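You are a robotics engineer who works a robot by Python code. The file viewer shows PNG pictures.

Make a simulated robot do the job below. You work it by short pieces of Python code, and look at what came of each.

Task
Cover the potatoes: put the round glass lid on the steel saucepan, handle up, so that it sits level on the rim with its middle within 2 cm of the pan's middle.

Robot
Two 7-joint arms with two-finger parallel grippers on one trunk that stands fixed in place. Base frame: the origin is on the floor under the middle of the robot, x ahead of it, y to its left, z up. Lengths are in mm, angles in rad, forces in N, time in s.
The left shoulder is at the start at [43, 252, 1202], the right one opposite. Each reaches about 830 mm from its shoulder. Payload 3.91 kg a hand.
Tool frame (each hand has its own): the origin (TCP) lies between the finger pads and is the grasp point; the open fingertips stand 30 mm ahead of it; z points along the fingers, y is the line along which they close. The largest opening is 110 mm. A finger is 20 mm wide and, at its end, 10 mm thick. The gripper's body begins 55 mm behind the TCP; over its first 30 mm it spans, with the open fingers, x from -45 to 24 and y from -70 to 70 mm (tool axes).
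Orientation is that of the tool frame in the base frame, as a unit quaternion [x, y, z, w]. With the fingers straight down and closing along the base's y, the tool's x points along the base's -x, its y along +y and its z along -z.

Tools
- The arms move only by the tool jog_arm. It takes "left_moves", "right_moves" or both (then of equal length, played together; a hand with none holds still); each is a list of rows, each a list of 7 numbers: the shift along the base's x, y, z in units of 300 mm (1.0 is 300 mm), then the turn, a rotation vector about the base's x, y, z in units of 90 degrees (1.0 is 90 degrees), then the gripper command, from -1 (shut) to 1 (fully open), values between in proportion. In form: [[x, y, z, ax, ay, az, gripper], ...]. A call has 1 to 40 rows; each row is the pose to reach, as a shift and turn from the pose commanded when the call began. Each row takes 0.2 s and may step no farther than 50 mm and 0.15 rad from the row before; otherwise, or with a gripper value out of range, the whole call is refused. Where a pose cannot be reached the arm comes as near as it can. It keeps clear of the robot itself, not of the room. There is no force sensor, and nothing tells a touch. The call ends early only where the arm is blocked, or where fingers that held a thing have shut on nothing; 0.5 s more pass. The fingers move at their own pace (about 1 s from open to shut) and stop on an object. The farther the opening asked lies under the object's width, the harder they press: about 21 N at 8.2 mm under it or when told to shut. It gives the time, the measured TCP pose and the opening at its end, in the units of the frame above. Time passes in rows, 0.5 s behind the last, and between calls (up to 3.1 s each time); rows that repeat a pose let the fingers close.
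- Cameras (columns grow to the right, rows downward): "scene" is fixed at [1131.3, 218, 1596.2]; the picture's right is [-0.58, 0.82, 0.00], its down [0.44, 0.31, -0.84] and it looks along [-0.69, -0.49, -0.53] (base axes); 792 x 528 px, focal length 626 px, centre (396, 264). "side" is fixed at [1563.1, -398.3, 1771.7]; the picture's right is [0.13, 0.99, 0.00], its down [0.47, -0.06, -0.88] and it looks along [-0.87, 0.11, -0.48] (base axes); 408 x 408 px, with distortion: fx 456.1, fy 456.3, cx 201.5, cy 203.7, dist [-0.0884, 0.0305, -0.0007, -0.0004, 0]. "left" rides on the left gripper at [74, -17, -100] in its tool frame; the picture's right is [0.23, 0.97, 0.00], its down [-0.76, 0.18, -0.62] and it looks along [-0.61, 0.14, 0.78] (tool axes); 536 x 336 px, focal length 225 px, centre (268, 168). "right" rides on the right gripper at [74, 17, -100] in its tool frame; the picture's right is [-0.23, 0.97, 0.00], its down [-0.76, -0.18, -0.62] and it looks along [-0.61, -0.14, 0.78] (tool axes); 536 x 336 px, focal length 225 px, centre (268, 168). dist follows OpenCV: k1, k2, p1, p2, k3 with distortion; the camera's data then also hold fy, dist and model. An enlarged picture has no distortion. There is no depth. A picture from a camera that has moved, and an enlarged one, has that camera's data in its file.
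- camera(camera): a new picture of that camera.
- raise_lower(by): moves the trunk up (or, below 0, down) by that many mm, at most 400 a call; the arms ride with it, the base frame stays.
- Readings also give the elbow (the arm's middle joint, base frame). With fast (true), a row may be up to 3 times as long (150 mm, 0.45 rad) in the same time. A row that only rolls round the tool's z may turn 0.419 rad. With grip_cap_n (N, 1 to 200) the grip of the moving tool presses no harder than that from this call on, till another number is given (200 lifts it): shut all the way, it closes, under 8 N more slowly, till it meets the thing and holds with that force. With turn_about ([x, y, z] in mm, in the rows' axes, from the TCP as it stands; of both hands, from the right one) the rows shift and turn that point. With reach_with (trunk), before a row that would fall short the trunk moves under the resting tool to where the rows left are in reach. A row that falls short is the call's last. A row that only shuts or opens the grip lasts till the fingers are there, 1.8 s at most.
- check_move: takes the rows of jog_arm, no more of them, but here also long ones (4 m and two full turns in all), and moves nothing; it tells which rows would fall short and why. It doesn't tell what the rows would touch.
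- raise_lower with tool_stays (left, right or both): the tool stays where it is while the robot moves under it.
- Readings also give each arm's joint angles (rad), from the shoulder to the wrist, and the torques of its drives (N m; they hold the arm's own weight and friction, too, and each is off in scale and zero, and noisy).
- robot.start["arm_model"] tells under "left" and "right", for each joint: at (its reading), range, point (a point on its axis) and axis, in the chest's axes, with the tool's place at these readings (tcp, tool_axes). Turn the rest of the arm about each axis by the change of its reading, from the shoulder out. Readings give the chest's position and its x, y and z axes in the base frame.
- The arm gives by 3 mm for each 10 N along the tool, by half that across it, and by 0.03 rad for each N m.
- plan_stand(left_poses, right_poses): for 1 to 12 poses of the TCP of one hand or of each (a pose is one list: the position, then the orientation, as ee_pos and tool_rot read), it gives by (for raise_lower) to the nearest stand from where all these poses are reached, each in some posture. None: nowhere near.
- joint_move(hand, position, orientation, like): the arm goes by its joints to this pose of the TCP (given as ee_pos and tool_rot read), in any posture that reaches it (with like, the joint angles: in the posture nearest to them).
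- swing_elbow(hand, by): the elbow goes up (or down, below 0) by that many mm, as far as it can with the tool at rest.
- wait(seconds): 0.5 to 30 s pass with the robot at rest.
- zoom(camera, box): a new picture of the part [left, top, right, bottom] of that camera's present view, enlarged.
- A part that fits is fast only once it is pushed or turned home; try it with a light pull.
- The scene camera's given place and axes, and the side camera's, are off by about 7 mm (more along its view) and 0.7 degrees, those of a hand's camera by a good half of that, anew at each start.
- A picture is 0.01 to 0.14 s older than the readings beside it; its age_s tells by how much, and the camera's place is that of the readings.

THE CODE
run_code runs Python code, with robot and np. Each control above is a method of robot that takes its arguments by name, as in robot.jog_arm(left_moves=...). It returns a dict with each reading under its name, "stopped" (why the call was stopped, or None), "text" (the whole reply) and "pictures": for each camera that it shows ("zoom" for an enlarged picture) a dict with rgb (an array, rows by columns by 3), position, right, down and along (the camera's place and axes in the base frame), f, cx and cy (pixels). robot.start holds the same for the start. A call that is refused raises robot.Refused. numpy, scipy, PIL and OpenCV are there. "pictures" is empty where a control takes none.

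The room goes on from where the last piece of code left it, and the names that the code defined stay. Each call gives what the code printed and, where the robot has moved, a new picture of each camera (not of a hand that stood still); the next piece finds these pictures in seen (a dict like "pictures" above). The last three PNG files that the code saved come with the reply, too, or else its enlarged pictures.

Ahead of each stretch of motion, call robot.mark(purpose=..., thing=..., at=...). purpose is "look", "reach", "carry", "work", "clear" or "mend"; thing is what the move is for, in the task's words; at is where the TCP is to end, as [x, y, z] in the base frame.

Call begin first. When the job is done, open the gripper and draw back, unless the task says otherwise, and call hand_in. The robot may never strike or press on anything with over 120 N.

Request:
begin()

```text
The code runs in /workdir/runs/start0.
clock: 0.0
left_ee_pos: [362.3, -48.4, 1322.9]
left_tool_rot: [-0.001, 1.0, -0.001, 0.0]
left_finger_gap: 110.1
left_joint angles: [2.52, 0.035, -1.351, 1.349, -0.993, 1.894, -1.658]
left_joint torques: [20.28, 2.15, 7.74, -1.75, 0.05, 0.08, 0.09]
left_elbow: [311.3, 236.7, 1400.1]
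right_ee_pos: [278.3, -329.0, 1349.1]
right_tool_rot: [0.0, 1.0, 0.0, 0.0]
right_finger_gap: 110.0
right_joint angles: [0.464, 2.288, 0.571, 1.913, -0.62, 1.838, -2.487]
right_joint torques: [6.01, 8.46, 4.55, -4.0, 0.14, 0.03, -0.11]
right_elbow: [37.6, -492.1, 1435.2]
trunk travel left (down, up): [-458.0, 56.0]
chest position: [24.6, -1.1, 1208.4]
chest axes: [[0.9442, -0.0002, -0.3294], [0.0002, 1.0, 0.0], [0.3294, -0.0001, 0.9442]]
at 0 s; pictures: scene, right, left, side
```

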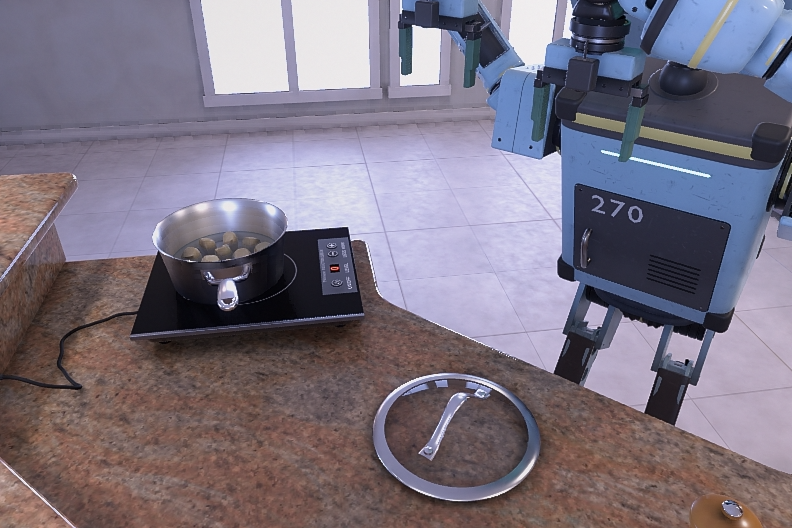

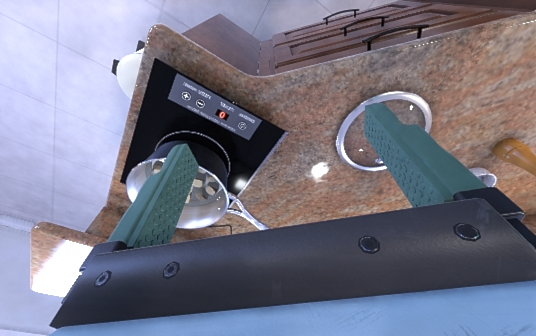

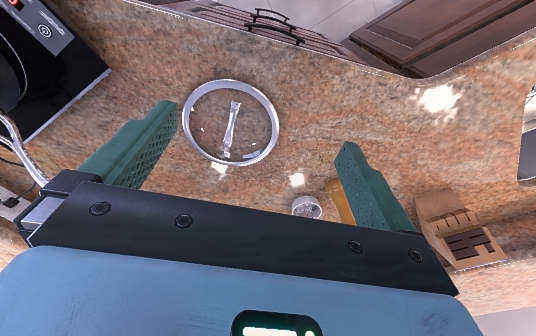

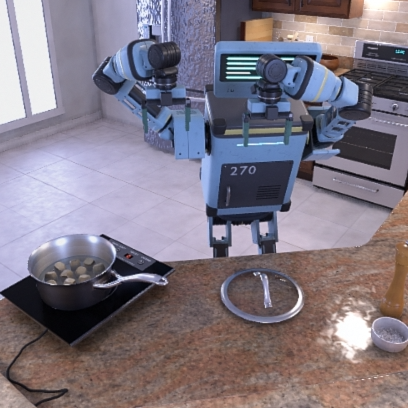

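```python
from PIL import Image
S=robot.start
print(S.keys())
for k,v in S['pictures'].items():
    print(k,{a:b for a,b in v.items() if a!='rgb'})
print(S['arm_model'])
Z={}
def zoom(name,cam,box):
    r=robot.zoom(camera=cam,box=box)
    p=r['pictures']['zoom']; Z[name]=p
    Image.fromarray(np.array(p['rgb']).astype(np.uint8)).save(name+'.png')
    print(name,p['rgb'].shape,{a:b for a,b in p.items() if a!='rgb'})
zoom('sc_lid','scene',[360,350,560,520])
zoom('sc_pan','scene',[130,175,310,325])
zoom('l_lid','left',[170,65,290,180])
```

```text
dict_keys(['stopped', 'text', 'clock', 'left_ee_pos', 'left_tool_rot', 'left_finger_gap', 'left_joint angles', 'left_joint torques', 'left_elbow', 'right_ee_pos', 'right_tool_rot', 'right_finger_gap', 'right_joint angles', 'right_joint torques', 'right_elbow', 'trunk travel left (down, up)', 'chest position', 'chest axes', 'pictures', 'arm_model'])
scene {'position': array([1131.3,  218. , 1596.2]), 'right': array([-0.5756,  0.8177,  0.    ]), 'down': array([ 0.4373,  0.3078, -0.845 ]), 'along': array([-0.691 , -0.4864, -0.5347]), 'f': 625.5, 'cx': 396.0, 'cy': 264.0, 'age_s': 0.046}
right {'position': array([ 205.6, -313.3, 1449.2]), 'right': array([ 0.229 ,  0.9735, -0.001 ]), 'down': array([ 0.7609, -0.1783,  0.6239]), 'along': array([ 0.6071, -0.1436, -0.7815]), 'f': 225.0, 'cx': 268.0, 'cy': 168.0, 'age_s': 0.05}
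left {'position': array([ 288.5,  -65.6, 1423.7]), 'right': array([-0.2292,  0.9734, -0.0014]), 'down': array([0.761 , 0.1801, 0.6232]), 'along': array([ 0.607 ,  0.1418, -0.782 ]), 'f': 225.0, 'cx': 268.0, 'cy': 168.0, 'age_s': 0.042}
side {'position': array([1563.1, -398.3, 1771.7]), 'right': array([0.1294, 0.9916, 0.    ]), 'down': array([ 0.4715, -0.0615, -0.8797]), 'along': array([-0.8723,  0.1138, -0.4755]), 'f': 456.1, 'cx': 201.5, 'cy': 203.7, 'fy': 456.3, 'dist': array([-0.0884,  0.0305, -0.0007, -0.0004,  0.    ]), 'model': 'radial', 'age_s': 0.026}
{'left': {'at': [2.52043, 0.03578, -1.35106, 1.34966, -0.99239, 1.89455, -1.65876], 'range': [[-1.15192, 2.96706], [-0.40143, 2.56563], [-2.56563, 2.56563], [0.03491, 2.51327], [-2.86234, 2.86234], [-2.00713, 2.00713], [-3.00197, 3.00197]], 'point': [[20.0, 182.0, 0.0], [20.0, 252.0, 0.0], [78.1, 255.6, 81.1], [208.9, 234.6, 275.1], [224.4, 149.3, 330.3], [219.1, -47.8, 399.1], [237.2, -47.9, 347.2]], 'axis': [[0.0, -1.0, 0.0], [-0.8132, 0.0, 0.582], [-0.5817, -0.0358, -0.8126], [0.7982, -0.2178, -0.5617], [0.0255, 0.9438, -0.3296], [0.9403, 0.0893, 0.3284], [-0.3298, 0.0016, 0.944]], 'slides': [False, False, False, False, False, False, False], 'tcp': [281.8, -48.1, 219.8], 'tool_axes': [[-0.944, -0.0014, -0.3298], [-0.0008, 1.0, -0.0019], [0.3298, -0.0016, -0.944]]}, 'right': {'at': [0.46478, 2.2876, 0.57037, 1.91288, -0.61942, 1.83696, -2.48709], 'range': [[-1.15192, 2.96706], [-0.40143, 2.56563], [-2.56563, 2.56563], [0.03491, 2.51327], [-2.86234, 2.86234], [-2.00713, 2.00713], [-3.00197, 3.00197]], 'point': [[20.0, -182.0, 0.0], [20.0, -252.0, 0.0], [-9.4, -327.3, 58.6], [-60.9, -492.2, 217.7], [-1.0, -452.3, 291.0], [131.8, -329.6, 395.7], [150.0, -329.6, 343.8]], 'axis': [[0.0, -1.0, 0.0], [-0.894, 0.0, -0.4481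], [-0.2944, -0.7539, 0.5874], [-0.7671, 0.553, 0.3252], [0.6357, 0.5872, 0.5011], [-0.5745, 0.7935, -0.2009], [0.3301, 0.0001, -0.9439]], 'slides': [False, False, False, False, False, False, False], 'tcp': [194.5, -329.6, 216.4], 'tool_axes': [[-0.9439, 0.0001, -0.3301], [0.0001, 1.0, 0.0001], [0.3301, 0.0001, -0.9439]]}}
sc_lid (528, 792, 3) {'position': array([1131.3,  218. , 1596.2]), 'right': array([-0.5756,  0.8177,  0.    ]), 'down': array([ 0.4373,  0.3078, -0.845 ]), 'along': array([-0.691 , -0.4864, -0.5347]), 'f': 1942.7, 'cx': 197.2, 'cy': -267.1, 'age_s': 0.046}
sc_pan (528, 792, 3) {'position': array([1131.3,  218. , 1596.2]), 'right': array([-0.5756,  0.8177,  0.    ]), 'down': array([ 0.4373,  0.3078, -0.845 ]), 'along': array([-0.691 , -0.4864, -0.5347]), 'f': 2201.7, 'cx': 1015.5, 'cy': 313.3, 'age_s': 0.046}
l_lid (336, 536, 3) {'position': array([ 288.5,  -65.6, 1423.7]), 'right': array([-0.2292,  0.9734, -0.0014]), 'down': array([0.761 , 0.1801, 0.6232]), 'along': array([ 0.607 ,  0.1418, -0.782 ]), 'f': 657.4, 'cx': 379.0, 'cy': 300.9, 'age_s': 0.042}
at 0 s; pictures: sc_lid.png, sc_pan.png, l_lid.png
```

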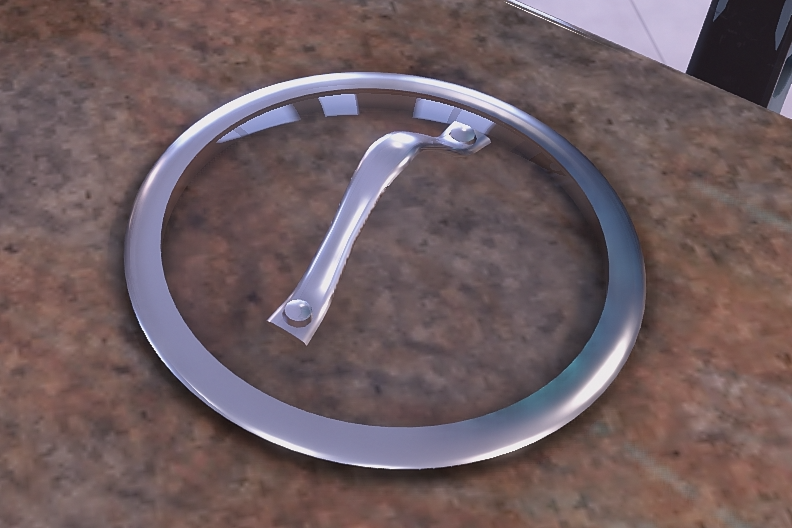

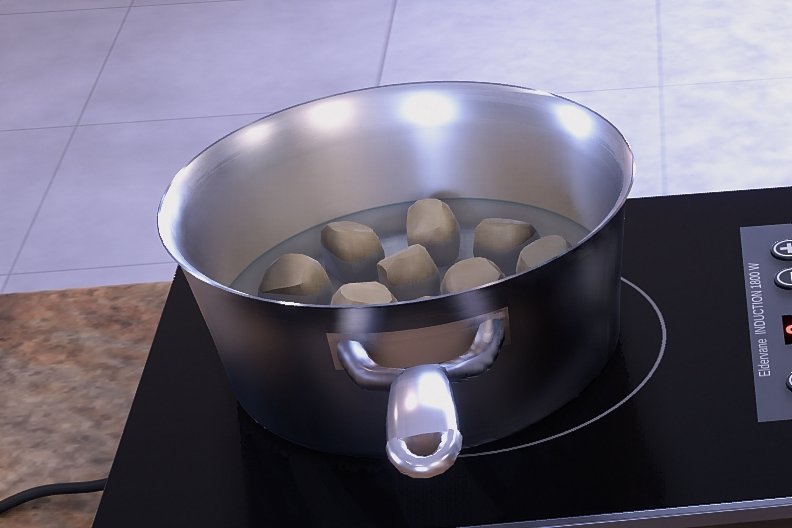

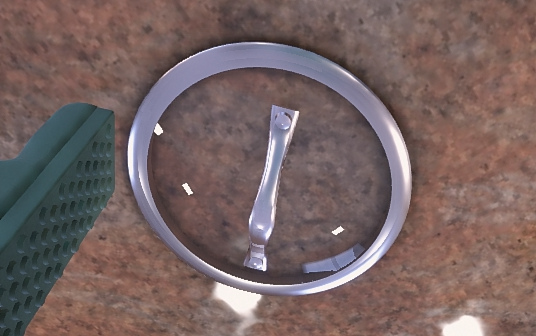

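```python
zoom('sd_lid','side',[212,250,312,340])
zoom('sd_pan','side',[15,215,135,325])
zoom('r_pan','right',[110,135,250,240])
```

```text
sd_lid (408, 408, 3) {'position': array([1563.1, -398.3, 1771.7]), 'right': array([0.1294, 0.9916, 0.    ]), 'down': array([ 0.4715, -0.0615, -0.8797]), 'along': array([-0.8723,  0.1138, -0.4755]), 'f': 1833.4, 'cx': -42.3, 'cy': -166.8, 'age_s': 0.026}
sd_pan (408, 408, 3) {'position': array([1563.1, -398.3, 1771.7]), 'right': array([0.1294, 0.9916, 0.    ]), 'down': array([ 0.4715, -0.0615, -0.8797]), 'along': array([-0.8723,  0.1138, -0.4755]), 'f': 1505.0, 'cx': 627.7, 'cy': -19.1, 'age_s': 0.026}
r_pan (336, 536, 3) {'position': array([ 205.6, -313.3, 1449.2]), 'right': array([ 0.229 ,  0.9735, -0.001 ]), 'down': array([ 0.7609, -0.1783,  0.6239]), 'along': array([ 0.6071, -0.1436, -0.7815]), 'f': 720.0, 'cx': 549.6, 'cy': 105.6, 'age_s': 0.05}
at 0 s; pictures: sd_lid.png, sd_pan.png, r_pan.png
```

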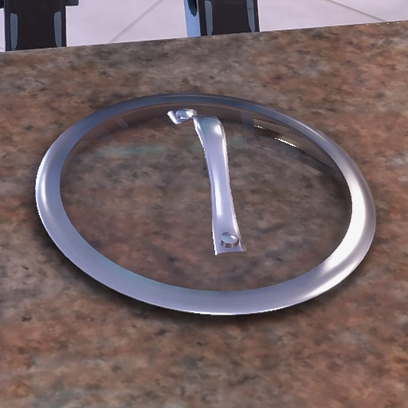

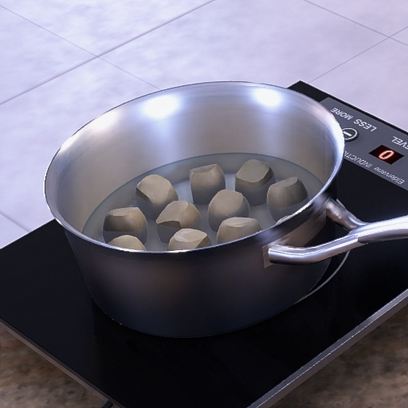

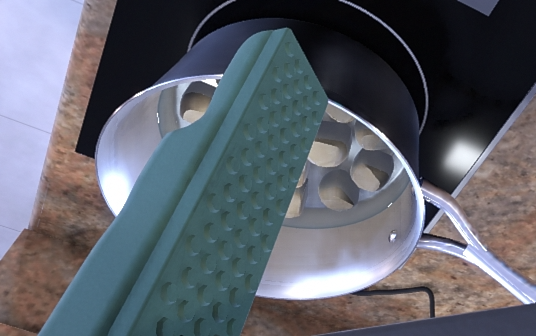

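```python
zoom('r_lid','right',[325,80,445,180])
zoom('sc_grip','scene',[380,0,680,180])
zoom('sd_grip','side',[130,60,310,170])
```

```text
r_lid (336, 536, 3) {'position': array([ 205.6, -313.3, 1449.2]), 'right': array([ 0.229 ,  0.9735, -0.001 ]), 'down': array([ 0.7609, -0.1783,  0.6239]), 'along': array([ 0.6071, -0.1436, -0.7815]), 'f': 756.1, 'cx': -125.1, 'cy': 295.7, 'age_s': 0.05}
sc_grip (528, 792, 3) {'position': array([1131.3,  218. , 1596.2]), 'right': array([-0.5756,  0.8177,  0.    ]), 'down': array([ 0.4373,  0.3078, -0.845 ]), 'along': array([-0.691 , -0.4864, -0.5347]), 'f': 1651.3, 'cx': 42.2, 'cy': 697.0, 'age_s': 0.046}
sd_grip (408, 408, 3) {'position': array([1563.1, -398.3, 1771.7]), 'right': array([0.1294, 0.9916, 0.    ]), 'down': array([ 0.4715, -0.0615, -0.8797]), 'along': array([-0.8723,  0.1138, -0.4755]), 'f': 1021.4, 'cx': 161.7, 'cy': 404.6, 'age_s': 0.026}
at 0 s; pictures: r_lid.png, sc_grip.png, sd_grip.png
```

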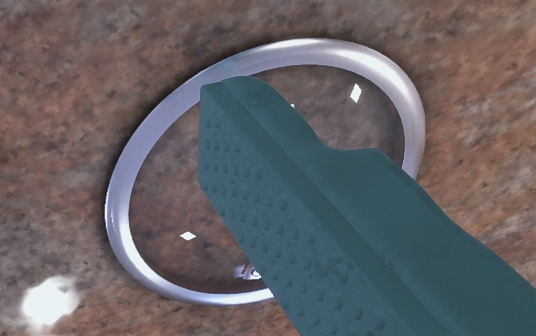

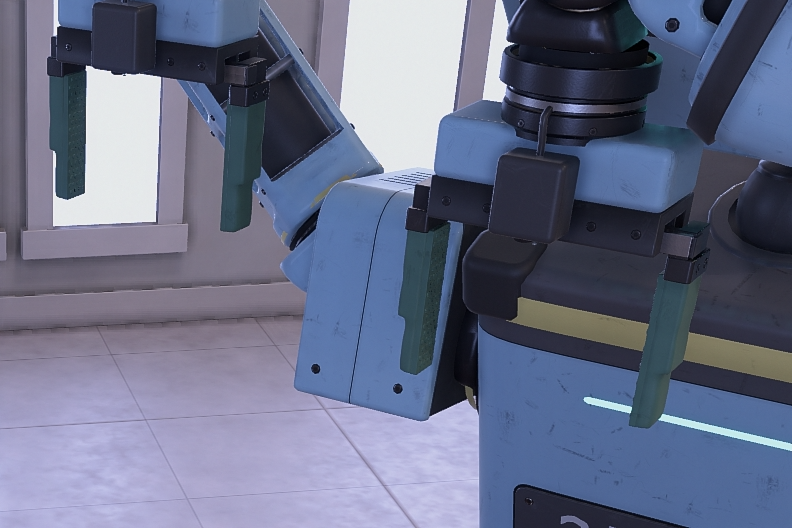

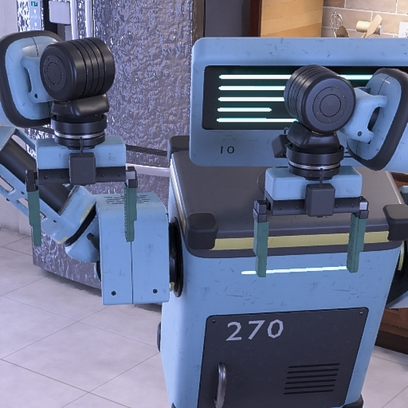

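```python
from scipy.optimize import least_squares
from scipy.spatial.transform import Rotation as Rot
import cv2
np.set_printoptions(precision=3,suppress=True)
def ray(p,uv):
    d=p['along']+p['right']*(uv[0]-p['cx'])/p['f']+p['down']*(uv[1]-p['cy'])/p['f']
    return np.array(p['position'],float),d/np.linalg.norm(d)
def proj(p,X):
    X=np.atleast_2d(X)-p['position']
    z=X@p['along']
    return np.c_[p['cx']+p['f']*(X@p['right'])/z,p['cy']+p['f']*(X@p['down'])/z]
def tri(obs):
    A=np.zeros((3,3));b=np.zeros(3);rs=[]
    for n,uv in obs:
        o,d=ray(Z[n],uv);M=np.eye(3)-np.outer(d,d);A+=M;b+=M@o;rs.append((o,M))
    X=np.linalg.solve(A,b)
    return X,np.array([np.linalg.norm(M@(X-o)) for o,M in rs])
def onz(n,uv,z):
    o,d=ray(Z[n],uv);return o+d*(z-o[2])/d[2]
print('rivet near robot',tri([('sc_lid',(462,132)),('sd_lid',(184,114)),('l_lid',(283,121))]))
print('rivet far',tri([('sc_lid',(298,310)),('sd_lid',(229,238)),('l_lid',(256,262))]))
lidpts={'sc_lid':[(125,260),(135,205),(165,152),(220,107),(290,80),(360,72),(440,80),(520,108),(590,160),(632,220),(646,285),(632,350),(590,405),(520,448),(410,469),(300,455),(220,417),(160,360),(132,305)],
'sd_lid':[(36,195),(48,150),(90,115),(150,96),(200,94),(260,103),(320,131),(362,175),(376,222),(360,265),(310,299),(230,315),(150,305),(90,276),(50,235)],
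'l_lid':[(128,165),(138,112),(175,68),(220,47),(260,42),(310,51),(360,79),(398,125),(411,180),(400,232),(360,277),(290,295),(230,286),(170,250),(138,207)],
'r_lid':[(105,215),(118,160),(160,103),(220,62),(310,38),(370,50),(410,82),(426,130),(420,170),(120,262),(170,296),(220,305),(260,302)]}
panpts={'sc_pan':[(157,220),(170,182),(220,140),(300,105),(380,86),(450,81),(530,88),(590,109),(625,140),(635,172),(620,208),(580,243),(500,281),(420,300),(340,307),(260,299),(200,277),(168,250)],
'sd_pan':[(44,188),(55,153),(95,119),(150,94),(220,81),(280,86),(320,104),(342,133),(343,160),(325,190),(280,224),(220,246),(160,254),(100,245),(58,220)],
'r_pan':[(96,160),(103,125),(130,98),(170,81),(215,74),(330,99),(380,132),(412,175),(425,218),(412,260),(370,287),(310,299),(260,296),(113,213)]}
def fitc(pts,x0):
    def res(x):
        r=[]
        for n,L in pts.items():
            for uv in L:
                P=onz(n,uv,x[2]);r.append(np.linalg.norm(P[:2]-x[:2])-x[3])
        return np.array(r)
    s=least_squares(res,x0);return s.x,np.sqrt(np.mean(s.fun**2))
print('lid',fitc(lidpts,[550,-100,900,100]))
print('pan',fitc(panpts,[550,-500,1000,100]))
for nm,pts,zs in(('lid',lidpts,[880,900,920]),('pan',panpts,[1020,1040,1060])):
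  for n,L in pts.items():
    for z in zs:
        P=np.array([onz(n,uv,z) for uv in L])
        s=least_squares(lambda x:np.linalg.norm(P[:,:2]-x[:2],axis=1)-x[2],[*P[:,:2].mean(0),100])
        print(nm,n,z,s.x,s.fun.std())
```

```text
rivet near robot (array([501.46 , -84.229, 941.819]), array([13.244,  6.981,  8.236]))
rivet far (array([638.224, -88.406, 942.268]), array([12.026,  4.804,  8.49 ]))
lid (array([573.272, -84.417, 923.983, 119.604]), np.float64(6.923031832931243))
pan (array([ 531.353, -600.59 , 1067.943,  117.177]), np.float64(12.660671600535492))
lid sc_lid 880 [536.832 -90.155 125.733] 0.5840836115968081
lid sc_lid 900 [553.433 -81.55  122.222] 0.5677729829568655
lid sc_lid 920 [570.033 -72.945 118.711] 0.5514623543168848
lid sd_lid 880 [516.768 -75.45  126.724] 0.782018815388772
lid sd_lid 900 [540.237 -82.691 123.882] 0.7644788621446359
lid sd_lid 920 [563.705 -89.932 121.039] 0.7469389089005103
lid l_lid 880 [600.64  -94.993 130.065] 0.8625868903977773
lid l_lid 900 [589.158 -93.912 125.281] 0.8308566387738047
lid l_lid 920 [577.676 -92.831 120.496] 0.799126387149834
lid r_lid 880 [608.399 -66.613 130.774] 0.9437692709979841
lid r_lid 900 [594.246 -75.281 126.179] 0.9106080176249225
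lid r_lid 920 [580.093 -83.949 121.584] 0.8774467642518144
pan sc_pan 1020 [ 470.73  -652.399  124.495] 0.5011605008182577
pan sc_pan 1040 [ 493.659 -622.187  120.173] 0.48376513459753817
pan sc_pan 1060 [ 516.587 -591.975  115.852] 0.4663697683768461
pan sd_pan 1020 [ 457.415 -627.615  125.988] 1.0006350851311347
pan sd_pan 1040 [ 486.833 -621.514  122.636] 0.9740118289084224
pan sd_pan 1060 [ 516.251 -615.413  119.284] 0.9473885726857039
pan r_pan 1020 [ 586.882 -652.965  135.671] 1.1487479479880163
pan r_pan 1040 [ 569.115 -637.138  129.349] 1.095218220681966
pan r_pan 1060 [ 551.348 -621.31   123.027] 1.0416884933759023
at 0 s; pictures: none, as the robot has not moved
```

```python
def toolpts(pos,q,P): return np.array(pos)+Rot.from_quat(q).apply(P)
zoom('sc_gL','scene',[515,90,665,180])
zoom('sc_gR','scene',[385,30,495,105])
zoom('sd_gL','side',[235,105,300,160])
zoom('sd_gR','side',[135,90,200,145])
ims=[]
for n,h in(('sc_gL','left'),('sc_gR','right'),('sd_gL','left'),('sd_gR','right')):
    im=np.array(Z[n]['rgb']).astype(np.uint8).copy()
    for s in(-1,1):
        P=toolpts(S[h+'_ee_pos'],S[h+'_tool_rot'],[[10,s*55,30],[-10,s*55,30],[-10,s*65,30],[10,s*65,30]])
        uv=proj(Z[n],P);print(n,s,uv.round(1).tolist())
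        cv2.polylines(im,[uv.round().astype(np.int32)],True,(255,0,0),1)
    ims.append(im)
Image.fromarray(ims[0]).save('a.png');Image.fromarray(ims[1]).save('b.png');Image.fromarray(np.hstack(ims[2:])).resize((1632,816)).save('c.png')
```

```text
sc_gL (528, 792, 3) {'position': array([1131.3,  218. , 1596.2]), 'right': array([-0.576,  0.818,  0.   ]), 'down': array([ 0.437,  0.308, -0.845]), 'along': array([-0.691, -0.486, -0.535]), 'f': 3302.6, 'cx': -628.3, 'cy': 945.1, 'age_s': 0.046}
sc_gR (528, 792, 3) {'position': array([1131.3,  218. , 1596.2]), 'right': array([-0.576,  0.818,  0.   ]), 'down': array([ 0.437,  0.308, -0.845]), 'along': array([-0.691, -0.486, -0.535]), 'f': 4403.5, 'cx': 86.2, 'cy': 1647.4, 'age_s': 0.046}
sd_gL (408, 408, 3) {'position': array([1563.1, -398.3, 1771.7]), 'right': array([0.129, 0.992, 0.   ]), 'down': array([ 0.471, -0.061, -0.88 ]), 'along': array([-0.872,  0.114, -0.475]), 'f': 2829.5, 'cx': -208.2, 'cy': 647.8, 'age_s': 0.026}
sd_gR (408, 408, 3) {'position': array([1563.1, -398.3, 1771.7]), 'right': array([0.129, 0.992, 0.   ]), 'down': array([ 0.471, -0.061, -0.88 ]), 'along': array([-0.872,  0.114, -0.475]), 'f': 2844.0, 'cx': 417.3, 'cy': 743.7, 'age_s': 0.026}
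sc_gL -1 [[86.6, 238.2], [53.4, 260.9], [17.6, 252.8], [51.2, 230.4]]
sc_gL 1 [[504.2, 330.9], [476.1, 356.8], [517.4, 366.2], [545.0, 340.0]]
sc_gR -1 [[105.2, 252.7], [56.0, 271.5], [21.1, 264.9], [70.6, 246.2]]
sc_gR 1 [[508.9, 328.4], [462.6, 349.3], [501.9, 356.8], [547.8, 335.7]]
sd_gL -1 [[83.2, 287.2], [92.9, 302.9], [71.5, 303.9], [62.2, 288.2]]
sd_gL 1 [[312.4, 276.5], [325.0, 291.9], [345.9, 290.9], [333.0, 275.5]]
sd_gR -1 [[93.3, 293.3], [94.6, 307.5], [73.1, 308.5], [72.1, 294.2]]
sd_gR 1 [[324.6, 283.3], [328.9, 297.3], [350.0, 296.3], [345.4, 282.4]]
at 0 s; pictures: a.png, b.png, c.png
```

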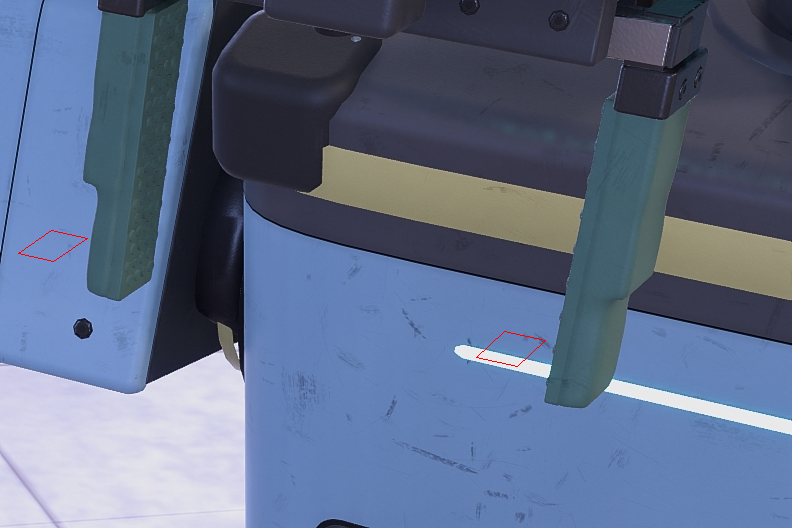

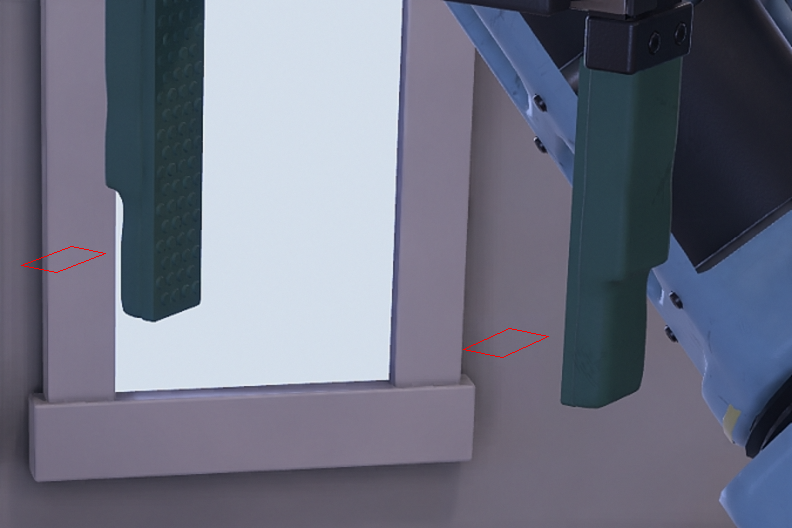

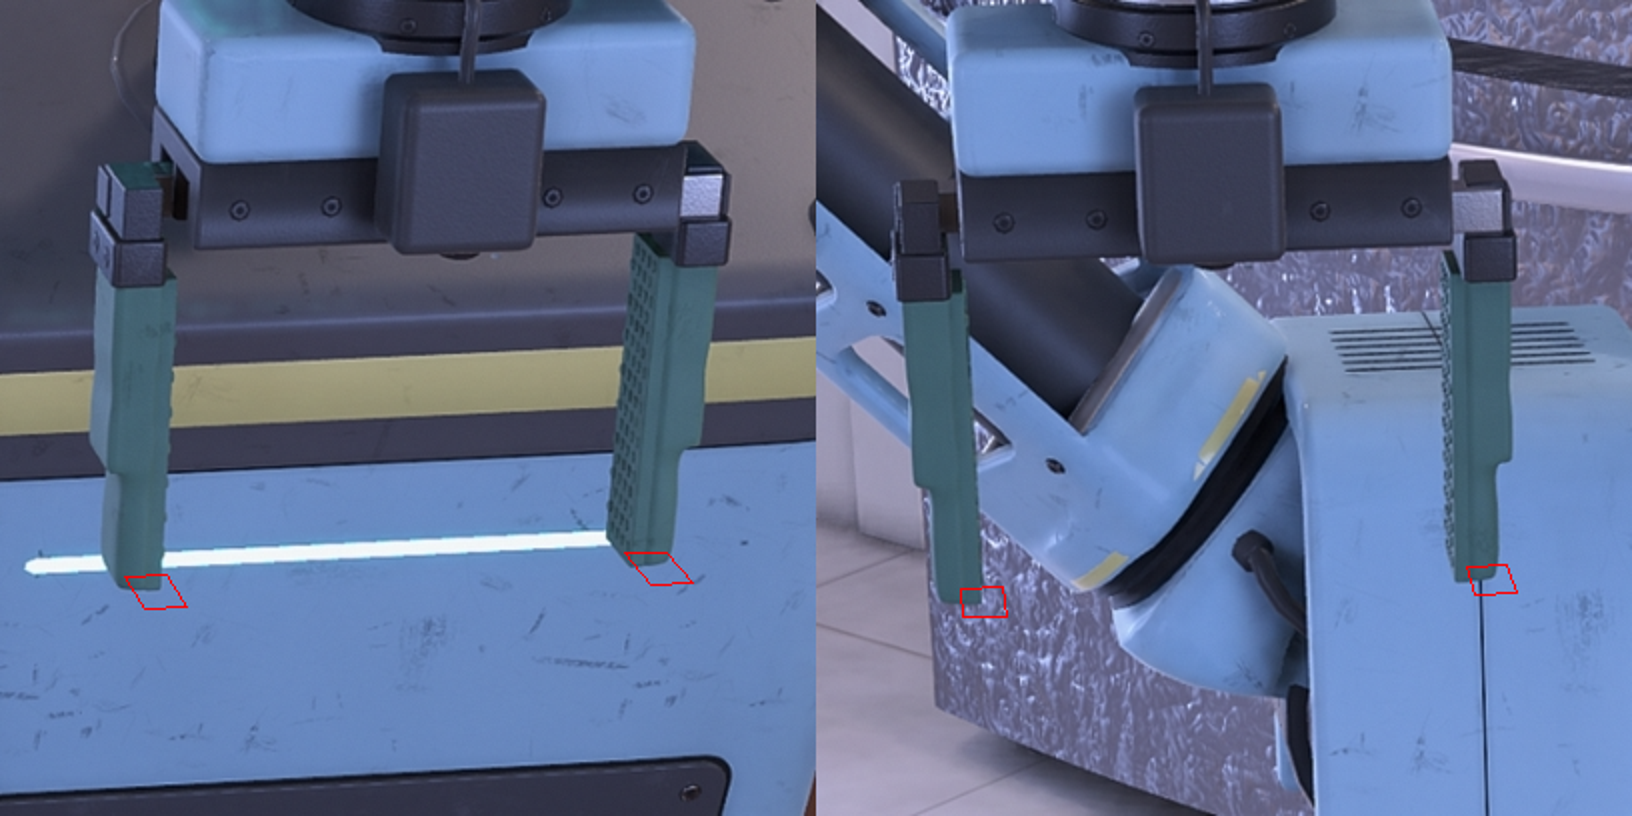

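```python
def zoomq(name,cam,box):
    r=robot.zoom(camera=cam,box=box); Z[name]=r['pictures']['zoom']; Z[name]['cam']=cam
    return np.array(Z[name]['rgb']).astype(np.uint8).copy()
ims=[]
for n,h,box in(('l_f1','left',[130,90,210,140]),('l_f2','left',[310,132,390,182]),('r_f1','right',[145,135,225,185]),('r_f2','right',[335,95,415,145])):
    im=zoomq(n,h,box)
    for s in(-1,1):
        P=toolpts(S[h+'_ee_pos'],S[h+'_tool_rot'],[[10,s*55,30],[-10,s*55,30],[-10,s*65,30],[10,s*65,30]])
        uv=proj(Z[n],P);print(n,s,uv.round(1).tolist())
        cv2.polylines(im,[uv.round().astype(np.int32)],True,(255,0,0),1)
    ims.append(im)
Image.fromarray(np.vstack([np.hstack(ims[:2]),np.hstack(ims[2:])])).save('a.png')
a=zoomq('sc_hob','scene',[260,220,410,330])
b=zoomq('sd_hob','side',[95,220,185,310])
c=zoomq('r_hob','right',[145,50,295,145])
d=zoomq('l_hob','left',[0,0,130,82])
Image.fromarray(np.hstack([a,np.vstack([b,np.zeros((120,408,3),np.uint8)])])).save('b.png')
Image.fromarray(np.hstack([c,d])).save('c.png')
```

```text
l_f1 -1 [[353.9, 82.5], [354.5, 274.1], [248.6, 253.4], [238.5, 57.9]]
l_f1 1 [[1480.6, 322.5], [1397.4, 477.9], [1482.4, 494.5], [1571.6, 341.9]]
l_f2 -1 [[-852.1, -198.9], [-851.5, -7.3], [-957.4, -28.0], [-967.5, -223.5]]
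l_f2 1 [[274.6, 41.1], [191.4, 196.5], [276.4, 213.1], [365.6, 60.5]]
r_f1 -1 [[277.6, 11.8], [361.1, 169.2], [275.4, 186.1], [185.8, 31.6]]
r_f1 1 [[1417.1, -233.4], [1415.1, -38.7], [1522.3, -59.9], [1534.2, -258.6]]
r_f2 -1 [[-995.4, 279.8], [-911.9, 437.2], [-997.6, 454.1], [-1087.2, 299.6]]
r_f2 1 [[144.1, 34.6], [142.1, 229.3], [249.3, 208.1], [261.2, 9.4]]
at 0 s; pictures: a.png, b.png, c.png
```

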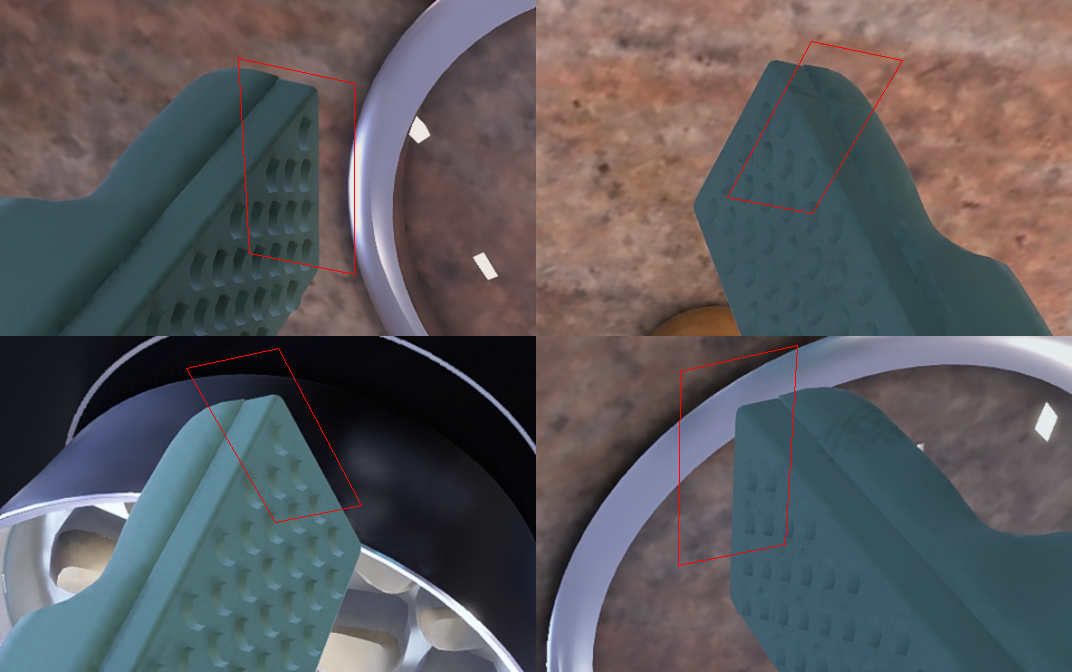

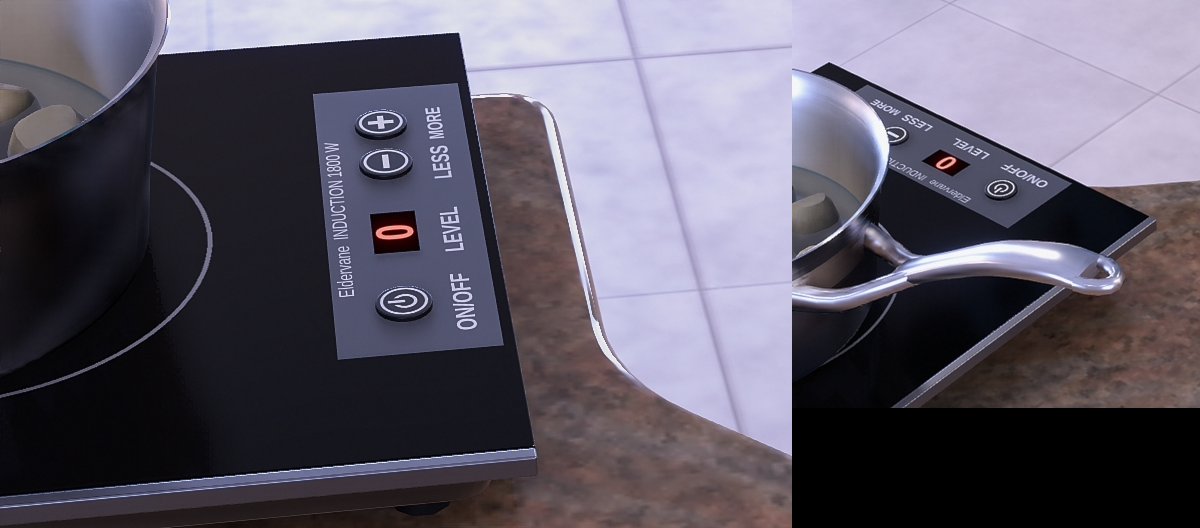

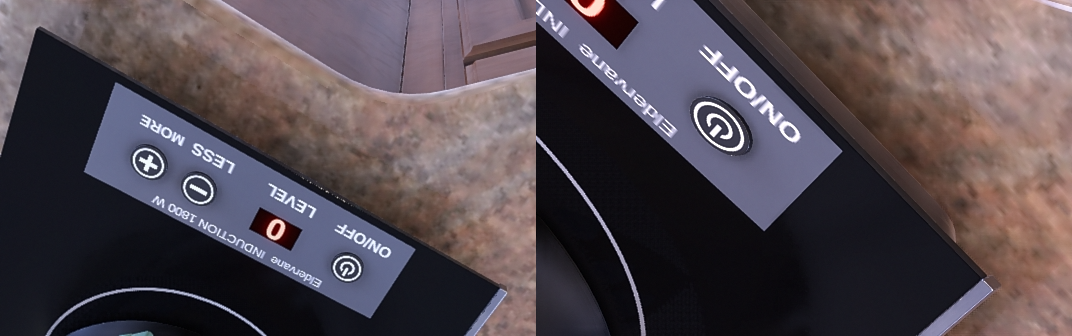

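```python
def camof(n): return {'sc':'scene','sd':'side','l':'left','r':'right'}[n.split('_')[0]]
CAMS=['scene','side','left','right']
def corr(p,c):
    B=np.array([p['right'],p['down'],p['along']]).T
    U,_,Vt=np.linalg.svd(B);B=U@Vt
    B2=B@Rot.from_rotvec(c[3:]).as_matrix()
    q=dict(p);q['position']=p['position']+B@c[:3];q['right'],q['down'],q['along']=B2.T
    return q
TL=lambda P:toolpts(S['left_ee_pos'],S['left_tool_rot'],P)
TR=lambda P:toolpts(S['right_ee_pos'],S['right_tool_rot'],P)
known=[('sc_gL',TL([-10,-55,30]),(120,300),3),('sc_gL',TL([-10,55,30]),(545,402),3),
('sc_gR',TR([-10,-55,30]),(155,321),3),('sc_gR',TR([-10,55,30]),(561,403),3),
('sd_gL',TL([-10,-55,30]),(80.5,294.5),2),('sd_gL',TL([-10,55,30]),(314.5,283),2),
('sd_gR',TR([-10,-55,30]),(82.5,301),2),('sd_gR',TR([-10,55,30]),(320,290.5),2),
('l_f1',TL([10,-55,30]),(319,86),7),('l_f1',TL([-10,-55,30]),(319,270),7),
('l_f2',TL([10,55,30]),(237,57),7),('l_f2',TL([-10,55,30]),(157,207),7),
('r_f1',TR([10,-55,30]),(279,57),7),('r_f1',TR([-10,-55,30]),(362,211),7),
('r_f2',TR([10,55,30]),(200,71),7),('r_f2',TR([-10,55,30]),(194,264),7)]
ties={'hobA':[('sc_hob',(458,33)),('sd_hob',(36,62)),('r_hob',(38,28))],
'hobB':[('sc_hob',(534,446)),('sd_hob',(358,216)),('r_hob',(500,289)),('l_hob',(449,280))],
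'panelA':[('sc_hob',(503,345)),('sd_hob',(280,183)),('r_hob',(415,249)),('l_hob',(306,152))],
'panelB':[('sc_hob',(338,359)),('sd_hob',(218,228)),('r_hob',(373,319)),('l_hob',(228,230))],
'panelC':[('sc_hob',(457,83)),('r_hob',(116,83))],
'panelD':[('sc_hob',(313,94)),('r_hob',(84,171))],
'zero':[('sc_hob',(395,232)),('sd_hob',(154,162)),('r_hob',(275,229))],
'riv1':[('sc_lid',(462,133)),('sd_lid',(184,115)),('l_lid',(283,121))],
'riv2':[('sc_lid',(298,311)),('sd_lid',(229,239)),('l_lid',(256,262))]}
circs={'lid':lidpts,'pan':panpts}
def adjust(known,ties,circs,c0):
    tk=list(ties);ck=list(circs)
    x0=np.r_[np.zeros(24),np.concatenate([tri(ties[k])[0] for k in tk]),np.concatenate([c0[k] for k in ck])]
    names=set([k[0] for k in known]+[n for t in ties.values() for n,_ in t]+[n for c in circs.values() for n in c])
    def res(x):
        C={c:x[6*i:6*i+6] for i,c in enumerate(CAMS)}
        P={n:corr(Z[n],C[camof(n)]) for n in names}
        r=[]
        for c in CAMS:
            k=1 if c in('scene','side') else .55
            r+=list(C[c][:3]/(k*np.array([5,5,8])))+list(C[c][3:]/(k*np.radians(.6)))
        for n,X,uv,s in known: r+=list((proj(P[n],X)[0]-uv)/s)
        for i,k in enumerate(tk):
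            for n,uv in ties[k]: r+=list((proj(P[n],x[24+3*i:27+3*i])[0]-uv)/1.5)
        o=24+3*len(tk)
        for i,k in enumerate(ck):
            c=x[o+4*i:o+4*i+4]
            for n,L in circs[k].items():
                for uv in L:
                    oo,d=ray(P[n],uv);Q=oo+d*(c[2]-oo[2])/d[2]
                    r.append((np.linalg.norm(Q[:2]-c[:2])-c[3])/1.5)
        return np.array(r)
    s=least_squares(res,x0,x_scale='jac')
    x=s.x;sd=np.sqrt(np.diag(np.linalg.inv(s.jac.T@s.jac)))
    C={c:x[6*i:6*i+6] for i,c in enumerate(CAMS)}
    for c in CAMS: print(c,C[c][:3],np.degrees(C[c][3:]))
    out={}
    for i,k in enumerate(tk): out[k]=x[24+3*i:27+3*i];print(k,out[k],sd[24+3*i:27+3*i])
    o=24+3*len(tk)
    for i,k in enumerate(ck): out[k]=x[o+4*i:o+4*i+4];print(k,out[k],sd[o+4*i:o+4*i+4])
    print('rms',np.sqrt(np.mean(s.fun**2)),'max',np.abs(s.fun).max())
    return C,out
C,O=adjust(known,ties,circs,{'lid':[573,-84,924,120],'pan':[531,-600,1068,117]})
```

```text
scene [-3.869 -3.883 -8.985] [ 0.245 -0.934 -0.468]
side [-1.007 -4.024 -0.103] [-0.315  0.23   0.223]
left [ 3.28  -0.362 -0.622] [ 0.099  0.146 -0.646]
right [-2.616 -4.764  5.789] [-0.064  0.105  0.199]
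hobA [ 257.907 -553.311  966.548] [1.245 1.137 1.377]
hobB [ 477.063 -334.642  966.46 ] [0.937 0.815 1.051]
panelA [ 434.716 -383.778  967.131] [0.945 0.853 1.075]
panelB [ 478.052 -426.758  967.552] [0.993 0.929 1.112]
panelC [ 293.834 -524.061  967.662] [1.181 1.174 1.396]
panelD [ 336.648 -567.998  967.228] [1.222 1.276 1.417]
zero [ 399.42  -467.481  967.666] [1.103 0.989 1.203]
riv1 [505.393 -88.059 942.63 ] [1.211 0.848 1.301]
riv2 [642.88  -91.278 942.532] [1.341 0.946 1.37 ]
lid [574.401 -89.281 923.19  119.895] [1.064 0.792 1.069 0.291]
pan [ 534.496 -608.469 1070.664  116.935] [1.069 1.11  1.008 0.314]
rms 0.5531424715994255 max 1.9988746612404402
at 0 s; pictures: none, as the robot has not moved
```

```python
a=zoomq('sc_h','scene',[395,380,515,465])
b=zoomq('sd_h','side',[238,264,288,314])
c=zoomq('l_h','left',[185,95,280,162])
def CZ(n): return corr(Z[n],C[camof(n)])
hd=(O['riv2']-O['riv1']);hd[2]=0;hd/=np.linalg.norm(hd);hc=(O['riv1']+O['riv2'])/2
print(hd,hc,np.degrees(np.arctan2(hd[1],hd[0])))
Image.fromarray(a).resize((1188,792),Image.BICUBIC).save('a.png');Image.fromarray(b).resize((816,816),Image.BICUBIC).save('b.png');Image.fromarray(c).resize((1072,672),Image.BICUBIC).save('c.png')
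```

```text
[ 1.    -0.023  0.   ] [574.137 -89.668 942.581] -1.341250858791379
at 0 s; pictures: a.png, b.png, c.png
```

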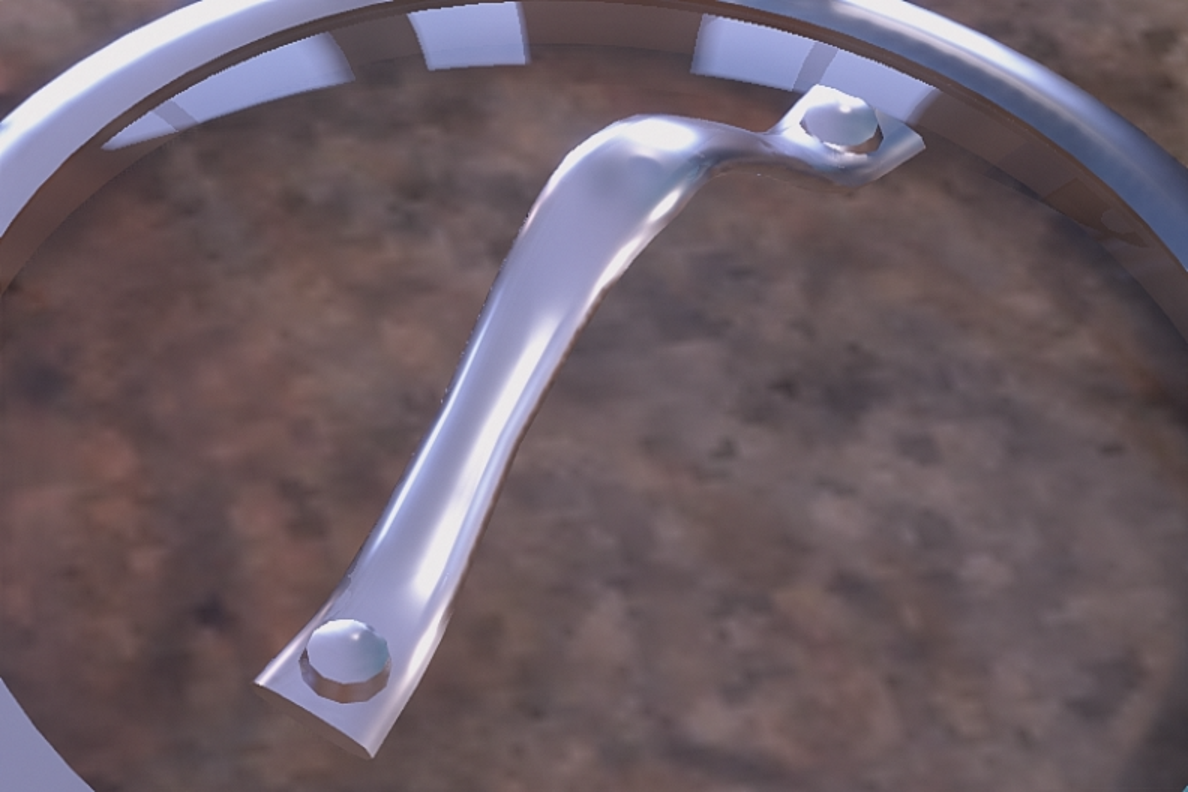

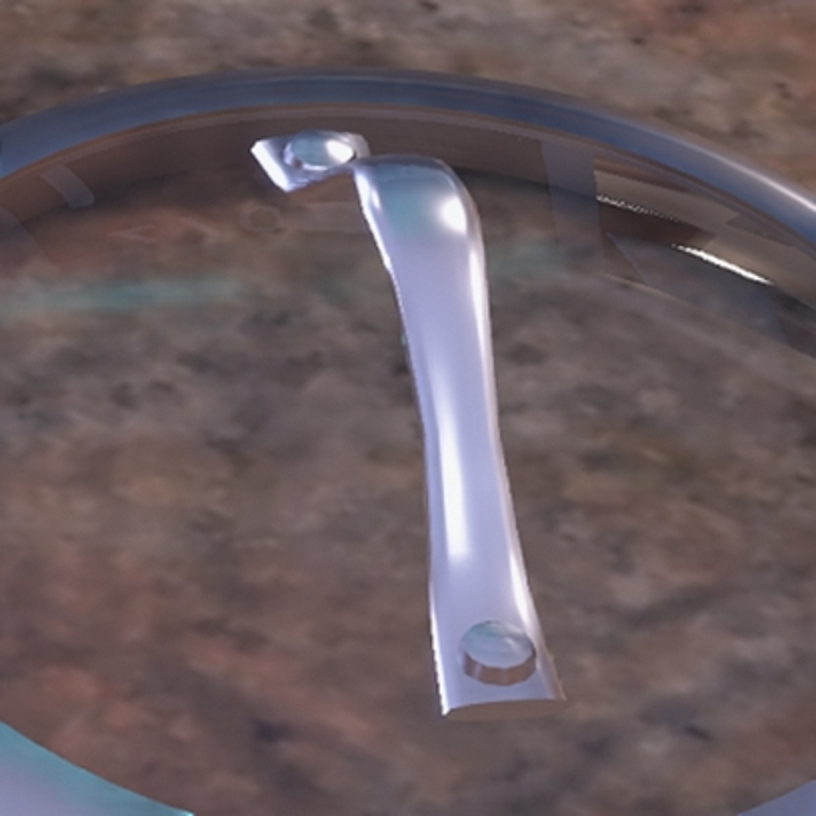

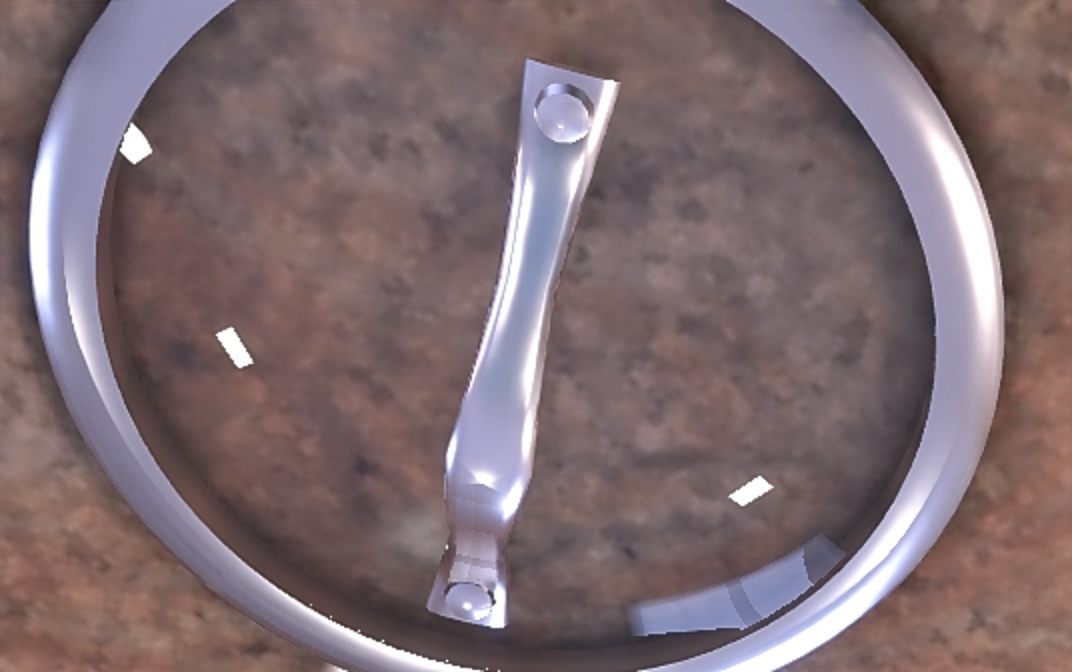

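```python
nrm=np.array([-hd[1],hd[0],0])
def onplane(n,uv,off=0):
    o,d=ray(CZ(n),uv);t=((hc+nrm*off-o)@nrm)/(d@nrm);return o+t*d
def onzc(n,uv,z):
    o,d=ray(CZ(n),uv);return o+d*(z-o[2])/d[2]
for uv in[(315,720),(345,650),(400,580),(450,480),(490,400),(540,310),(580,230),(620,170),(670,140),(740,150),(800,160)]:
    print(uv,onplane('sc_h',np.array(uv)/1.5))
for uv in[(495,650),(470,500),(450,350),(430,250),(410,180)]:
    print(uv,onplane('sd_h',np.array(uv)/2))
for z in(965,975):
  print(onzc('l_h',(446/2,465/2),z),onzc('l_h',(531/2,478/2),z),onzc('l_h',(470/2,385/2),z),onzc('l_h',(541/2,398/2),z))
  print(onzc('sd_h',(372/2,238/2),z),onzc('sd_h',(482/2,230/2),z))
print('end corners',onzc('sc_h',(255/1.5,682/1.5),938),onzc('sc_h',(373/1.5,757/1.5),938))
def tric(obs):
    A=np.zeros((3,3));b=np.zeros(3);rs=[]
    for n,uv in obs:
        o,d=ray(CZ(n),uv);M=np.eye(3)-np.outer(d,d);A+=M;b+=M@o;rs.append((o,M))
    X=np.linalg.solve(A,b)
    return X,np.array([np.linalg.norm(M@(X-o)) for o,M in rs])
print(tric([('sc_h',(255/1.5,682/1.5)),('sd_h',(444/2,713/2)),('l_h',(427/2,608/2))]))
print(tric([('sc_h',(373/1.5,757/1.5)),('sd_h',(566/2,701/2)),('l_h',(505/2,628/2))]))
print('pan handle tip',tric([('sc_pan',(424,462)),('sd_hob',(322,277))]))
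q=[0,1,0,0]
print(robot.plan_stand(right_poses=[[574,-90,985]+q,[574,-90,1190]+q,[534,-608,1190]+q,[534,-608,1130]+q])['text'])
```

```text
(315, 720) [650.564 -91.458 935.511]
(345, 650) [643.375 -91.289 943.718]
(400, 580) [629.487 -90.964 946.035]
(450, 480) [617.13  -90.675 956.214]
(490, 400) [607.185 -90.442 964.407]
(540, 310) [594.504 -90.145 972.525]
(580, 230) [584.42  -89.909 980.826]
(620, 170) [573.873 -89.662 984.805]
(670, 140) [559.492 -89.325 979.881]
(740, 150) [537.267 -88.805 960.77 ]
(800, 160) [517.141 -88.334 943.158]
(495, 650) [641.91  -91.255 941.863]
(470, 500) [620.079 -90.744 956.045]
(450, 350) [600.798 -90.292 972.906]
(430, 250) [583.738 -89.893 981.111]
(410, 180) [567.873 -89.522 984.07 ]
[ 588.834 -100.429  965.   ] [587.518 -80.287 965.   ] [565.821 -97.621 965.   ] [565.242 -81.141 965.   ]
[559.204 -92.923 965.   ] [559.654 -73.047 965.   ]
[582.259 -99.604 975.   ] [580.972 -79.901 975.   ] [559.748 -96.857 975.   ] [559.182 -80.736 975.   ]
[571.569 -96.701 975.   ] [572.014 -77.07  975.   ]
end corners [ 651.732 -101.23   938.   ] [653.034 -79.864 938.   ]
(array([ 651.622, -101.996,  937.834]), array([0.643, 0.367, 0.399]))
(array([652.663, -80.969, 938.229]), array([1.116, 0.797, 0.561]))
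pan handle tip (array([ 720.144, -368.73 , 1110.061]), array([0.895, 0.895]))
by: None
at 0 s; pictures: scene, side
```

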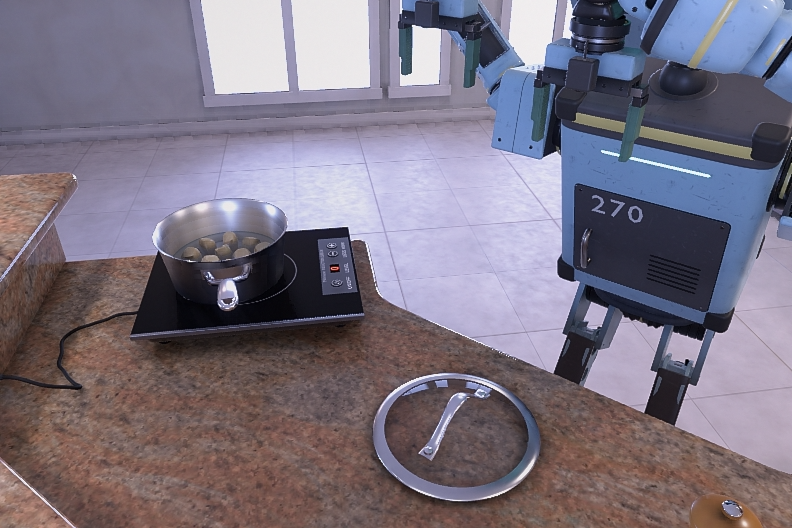

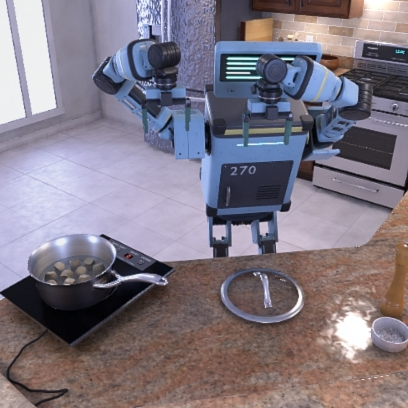

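```python
def ortho(n,z,xs,ys):
    X,Y=np.meshgrid(xs,ys);uv=proj(CZ(n),np.c_[X.ravel(),Y.ravel(),np.full(X.size,z)])
    g=cv2.cvtColor(np.array(Z[n]['rgb']).astype(np.uint8),cv2.COLOR_RGB2GRAY).astype(np.float32)
    o=cv2.remap(g,uv[:,0].reshape(X.shape).astype(np.float32),uv[:,1].reshape(X.shape).astype(np.float32),cv2.INTER_LINEAR)
    return cv2.GaussianBlur(o,(0,0),1.5)-cv2.GaussianBlur(o,(0,0),7)
for z in range(900,930,2):
    a=ortho('sc_lid',z,np.arange(540,610),np.arange(-65,-25));b=ortho('l_lid',z,np.arange(540,610),np.arange(-65,-25))
    print(z,round(np.corrcoef(a.ravel(),b.ravel())[0,1],2),end='; ')
print()
R0=Rot.from_quat([0,1,0,0])
def ori(pitch,yaw): return Rot.from_euler('z',yaw,degrees=True)*Rot.from_euler('y',-pitch,degrees=True)*R0
print(ori(25,0).as_matrix())
for pitch in(10,15,20,25,30):
  for yaw in(-1.3,-20,-35):
    q1=list(ori(pitch,-1.3).as_quat());q2=list(ori(pitch,yaw).as_quat())
    print(pitch,yaw,robot.plan_stand(right_poses=[[572,-90,984]+q1,[560,-90,1080]+q1,[534,-608,1200]+q2,[534,-608,1128]+q2])['text'])
```

```text
900 0.05; 902 0.11; 904 0.07; 906 -0.04; 908 -0.2; 910 -0.09; 912 0.47; 914 0.93; 916 0.59; 918 0.08; 920 -0.06; 922 -0.0; 924 0.04; 926 0.04; 928 0.05; 
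[[-0.906  0.     0.423]
 [ 0.     1.     0.   ]
 [-0.423  0.    -0.906]]
10 -1.3 by: 0.0
10 -20 by: 0.0
10 -35 by: 0.0
15 -1.3 by: 0.0
15 -20 by: 0.0
15 -35 by: 0.0
20 -1.3 by: 0.0
20 -20 by: 0.0
20 -35 by: 0.0
25 -1.3 by: 0.0
25 -20 by: 0.0
25 -35 by: 0.0
30 -1.3 by: 0.0
30 -20 by: 0.0
30 -35 by: 0.0
at 0 s; pictures: scene, side
```

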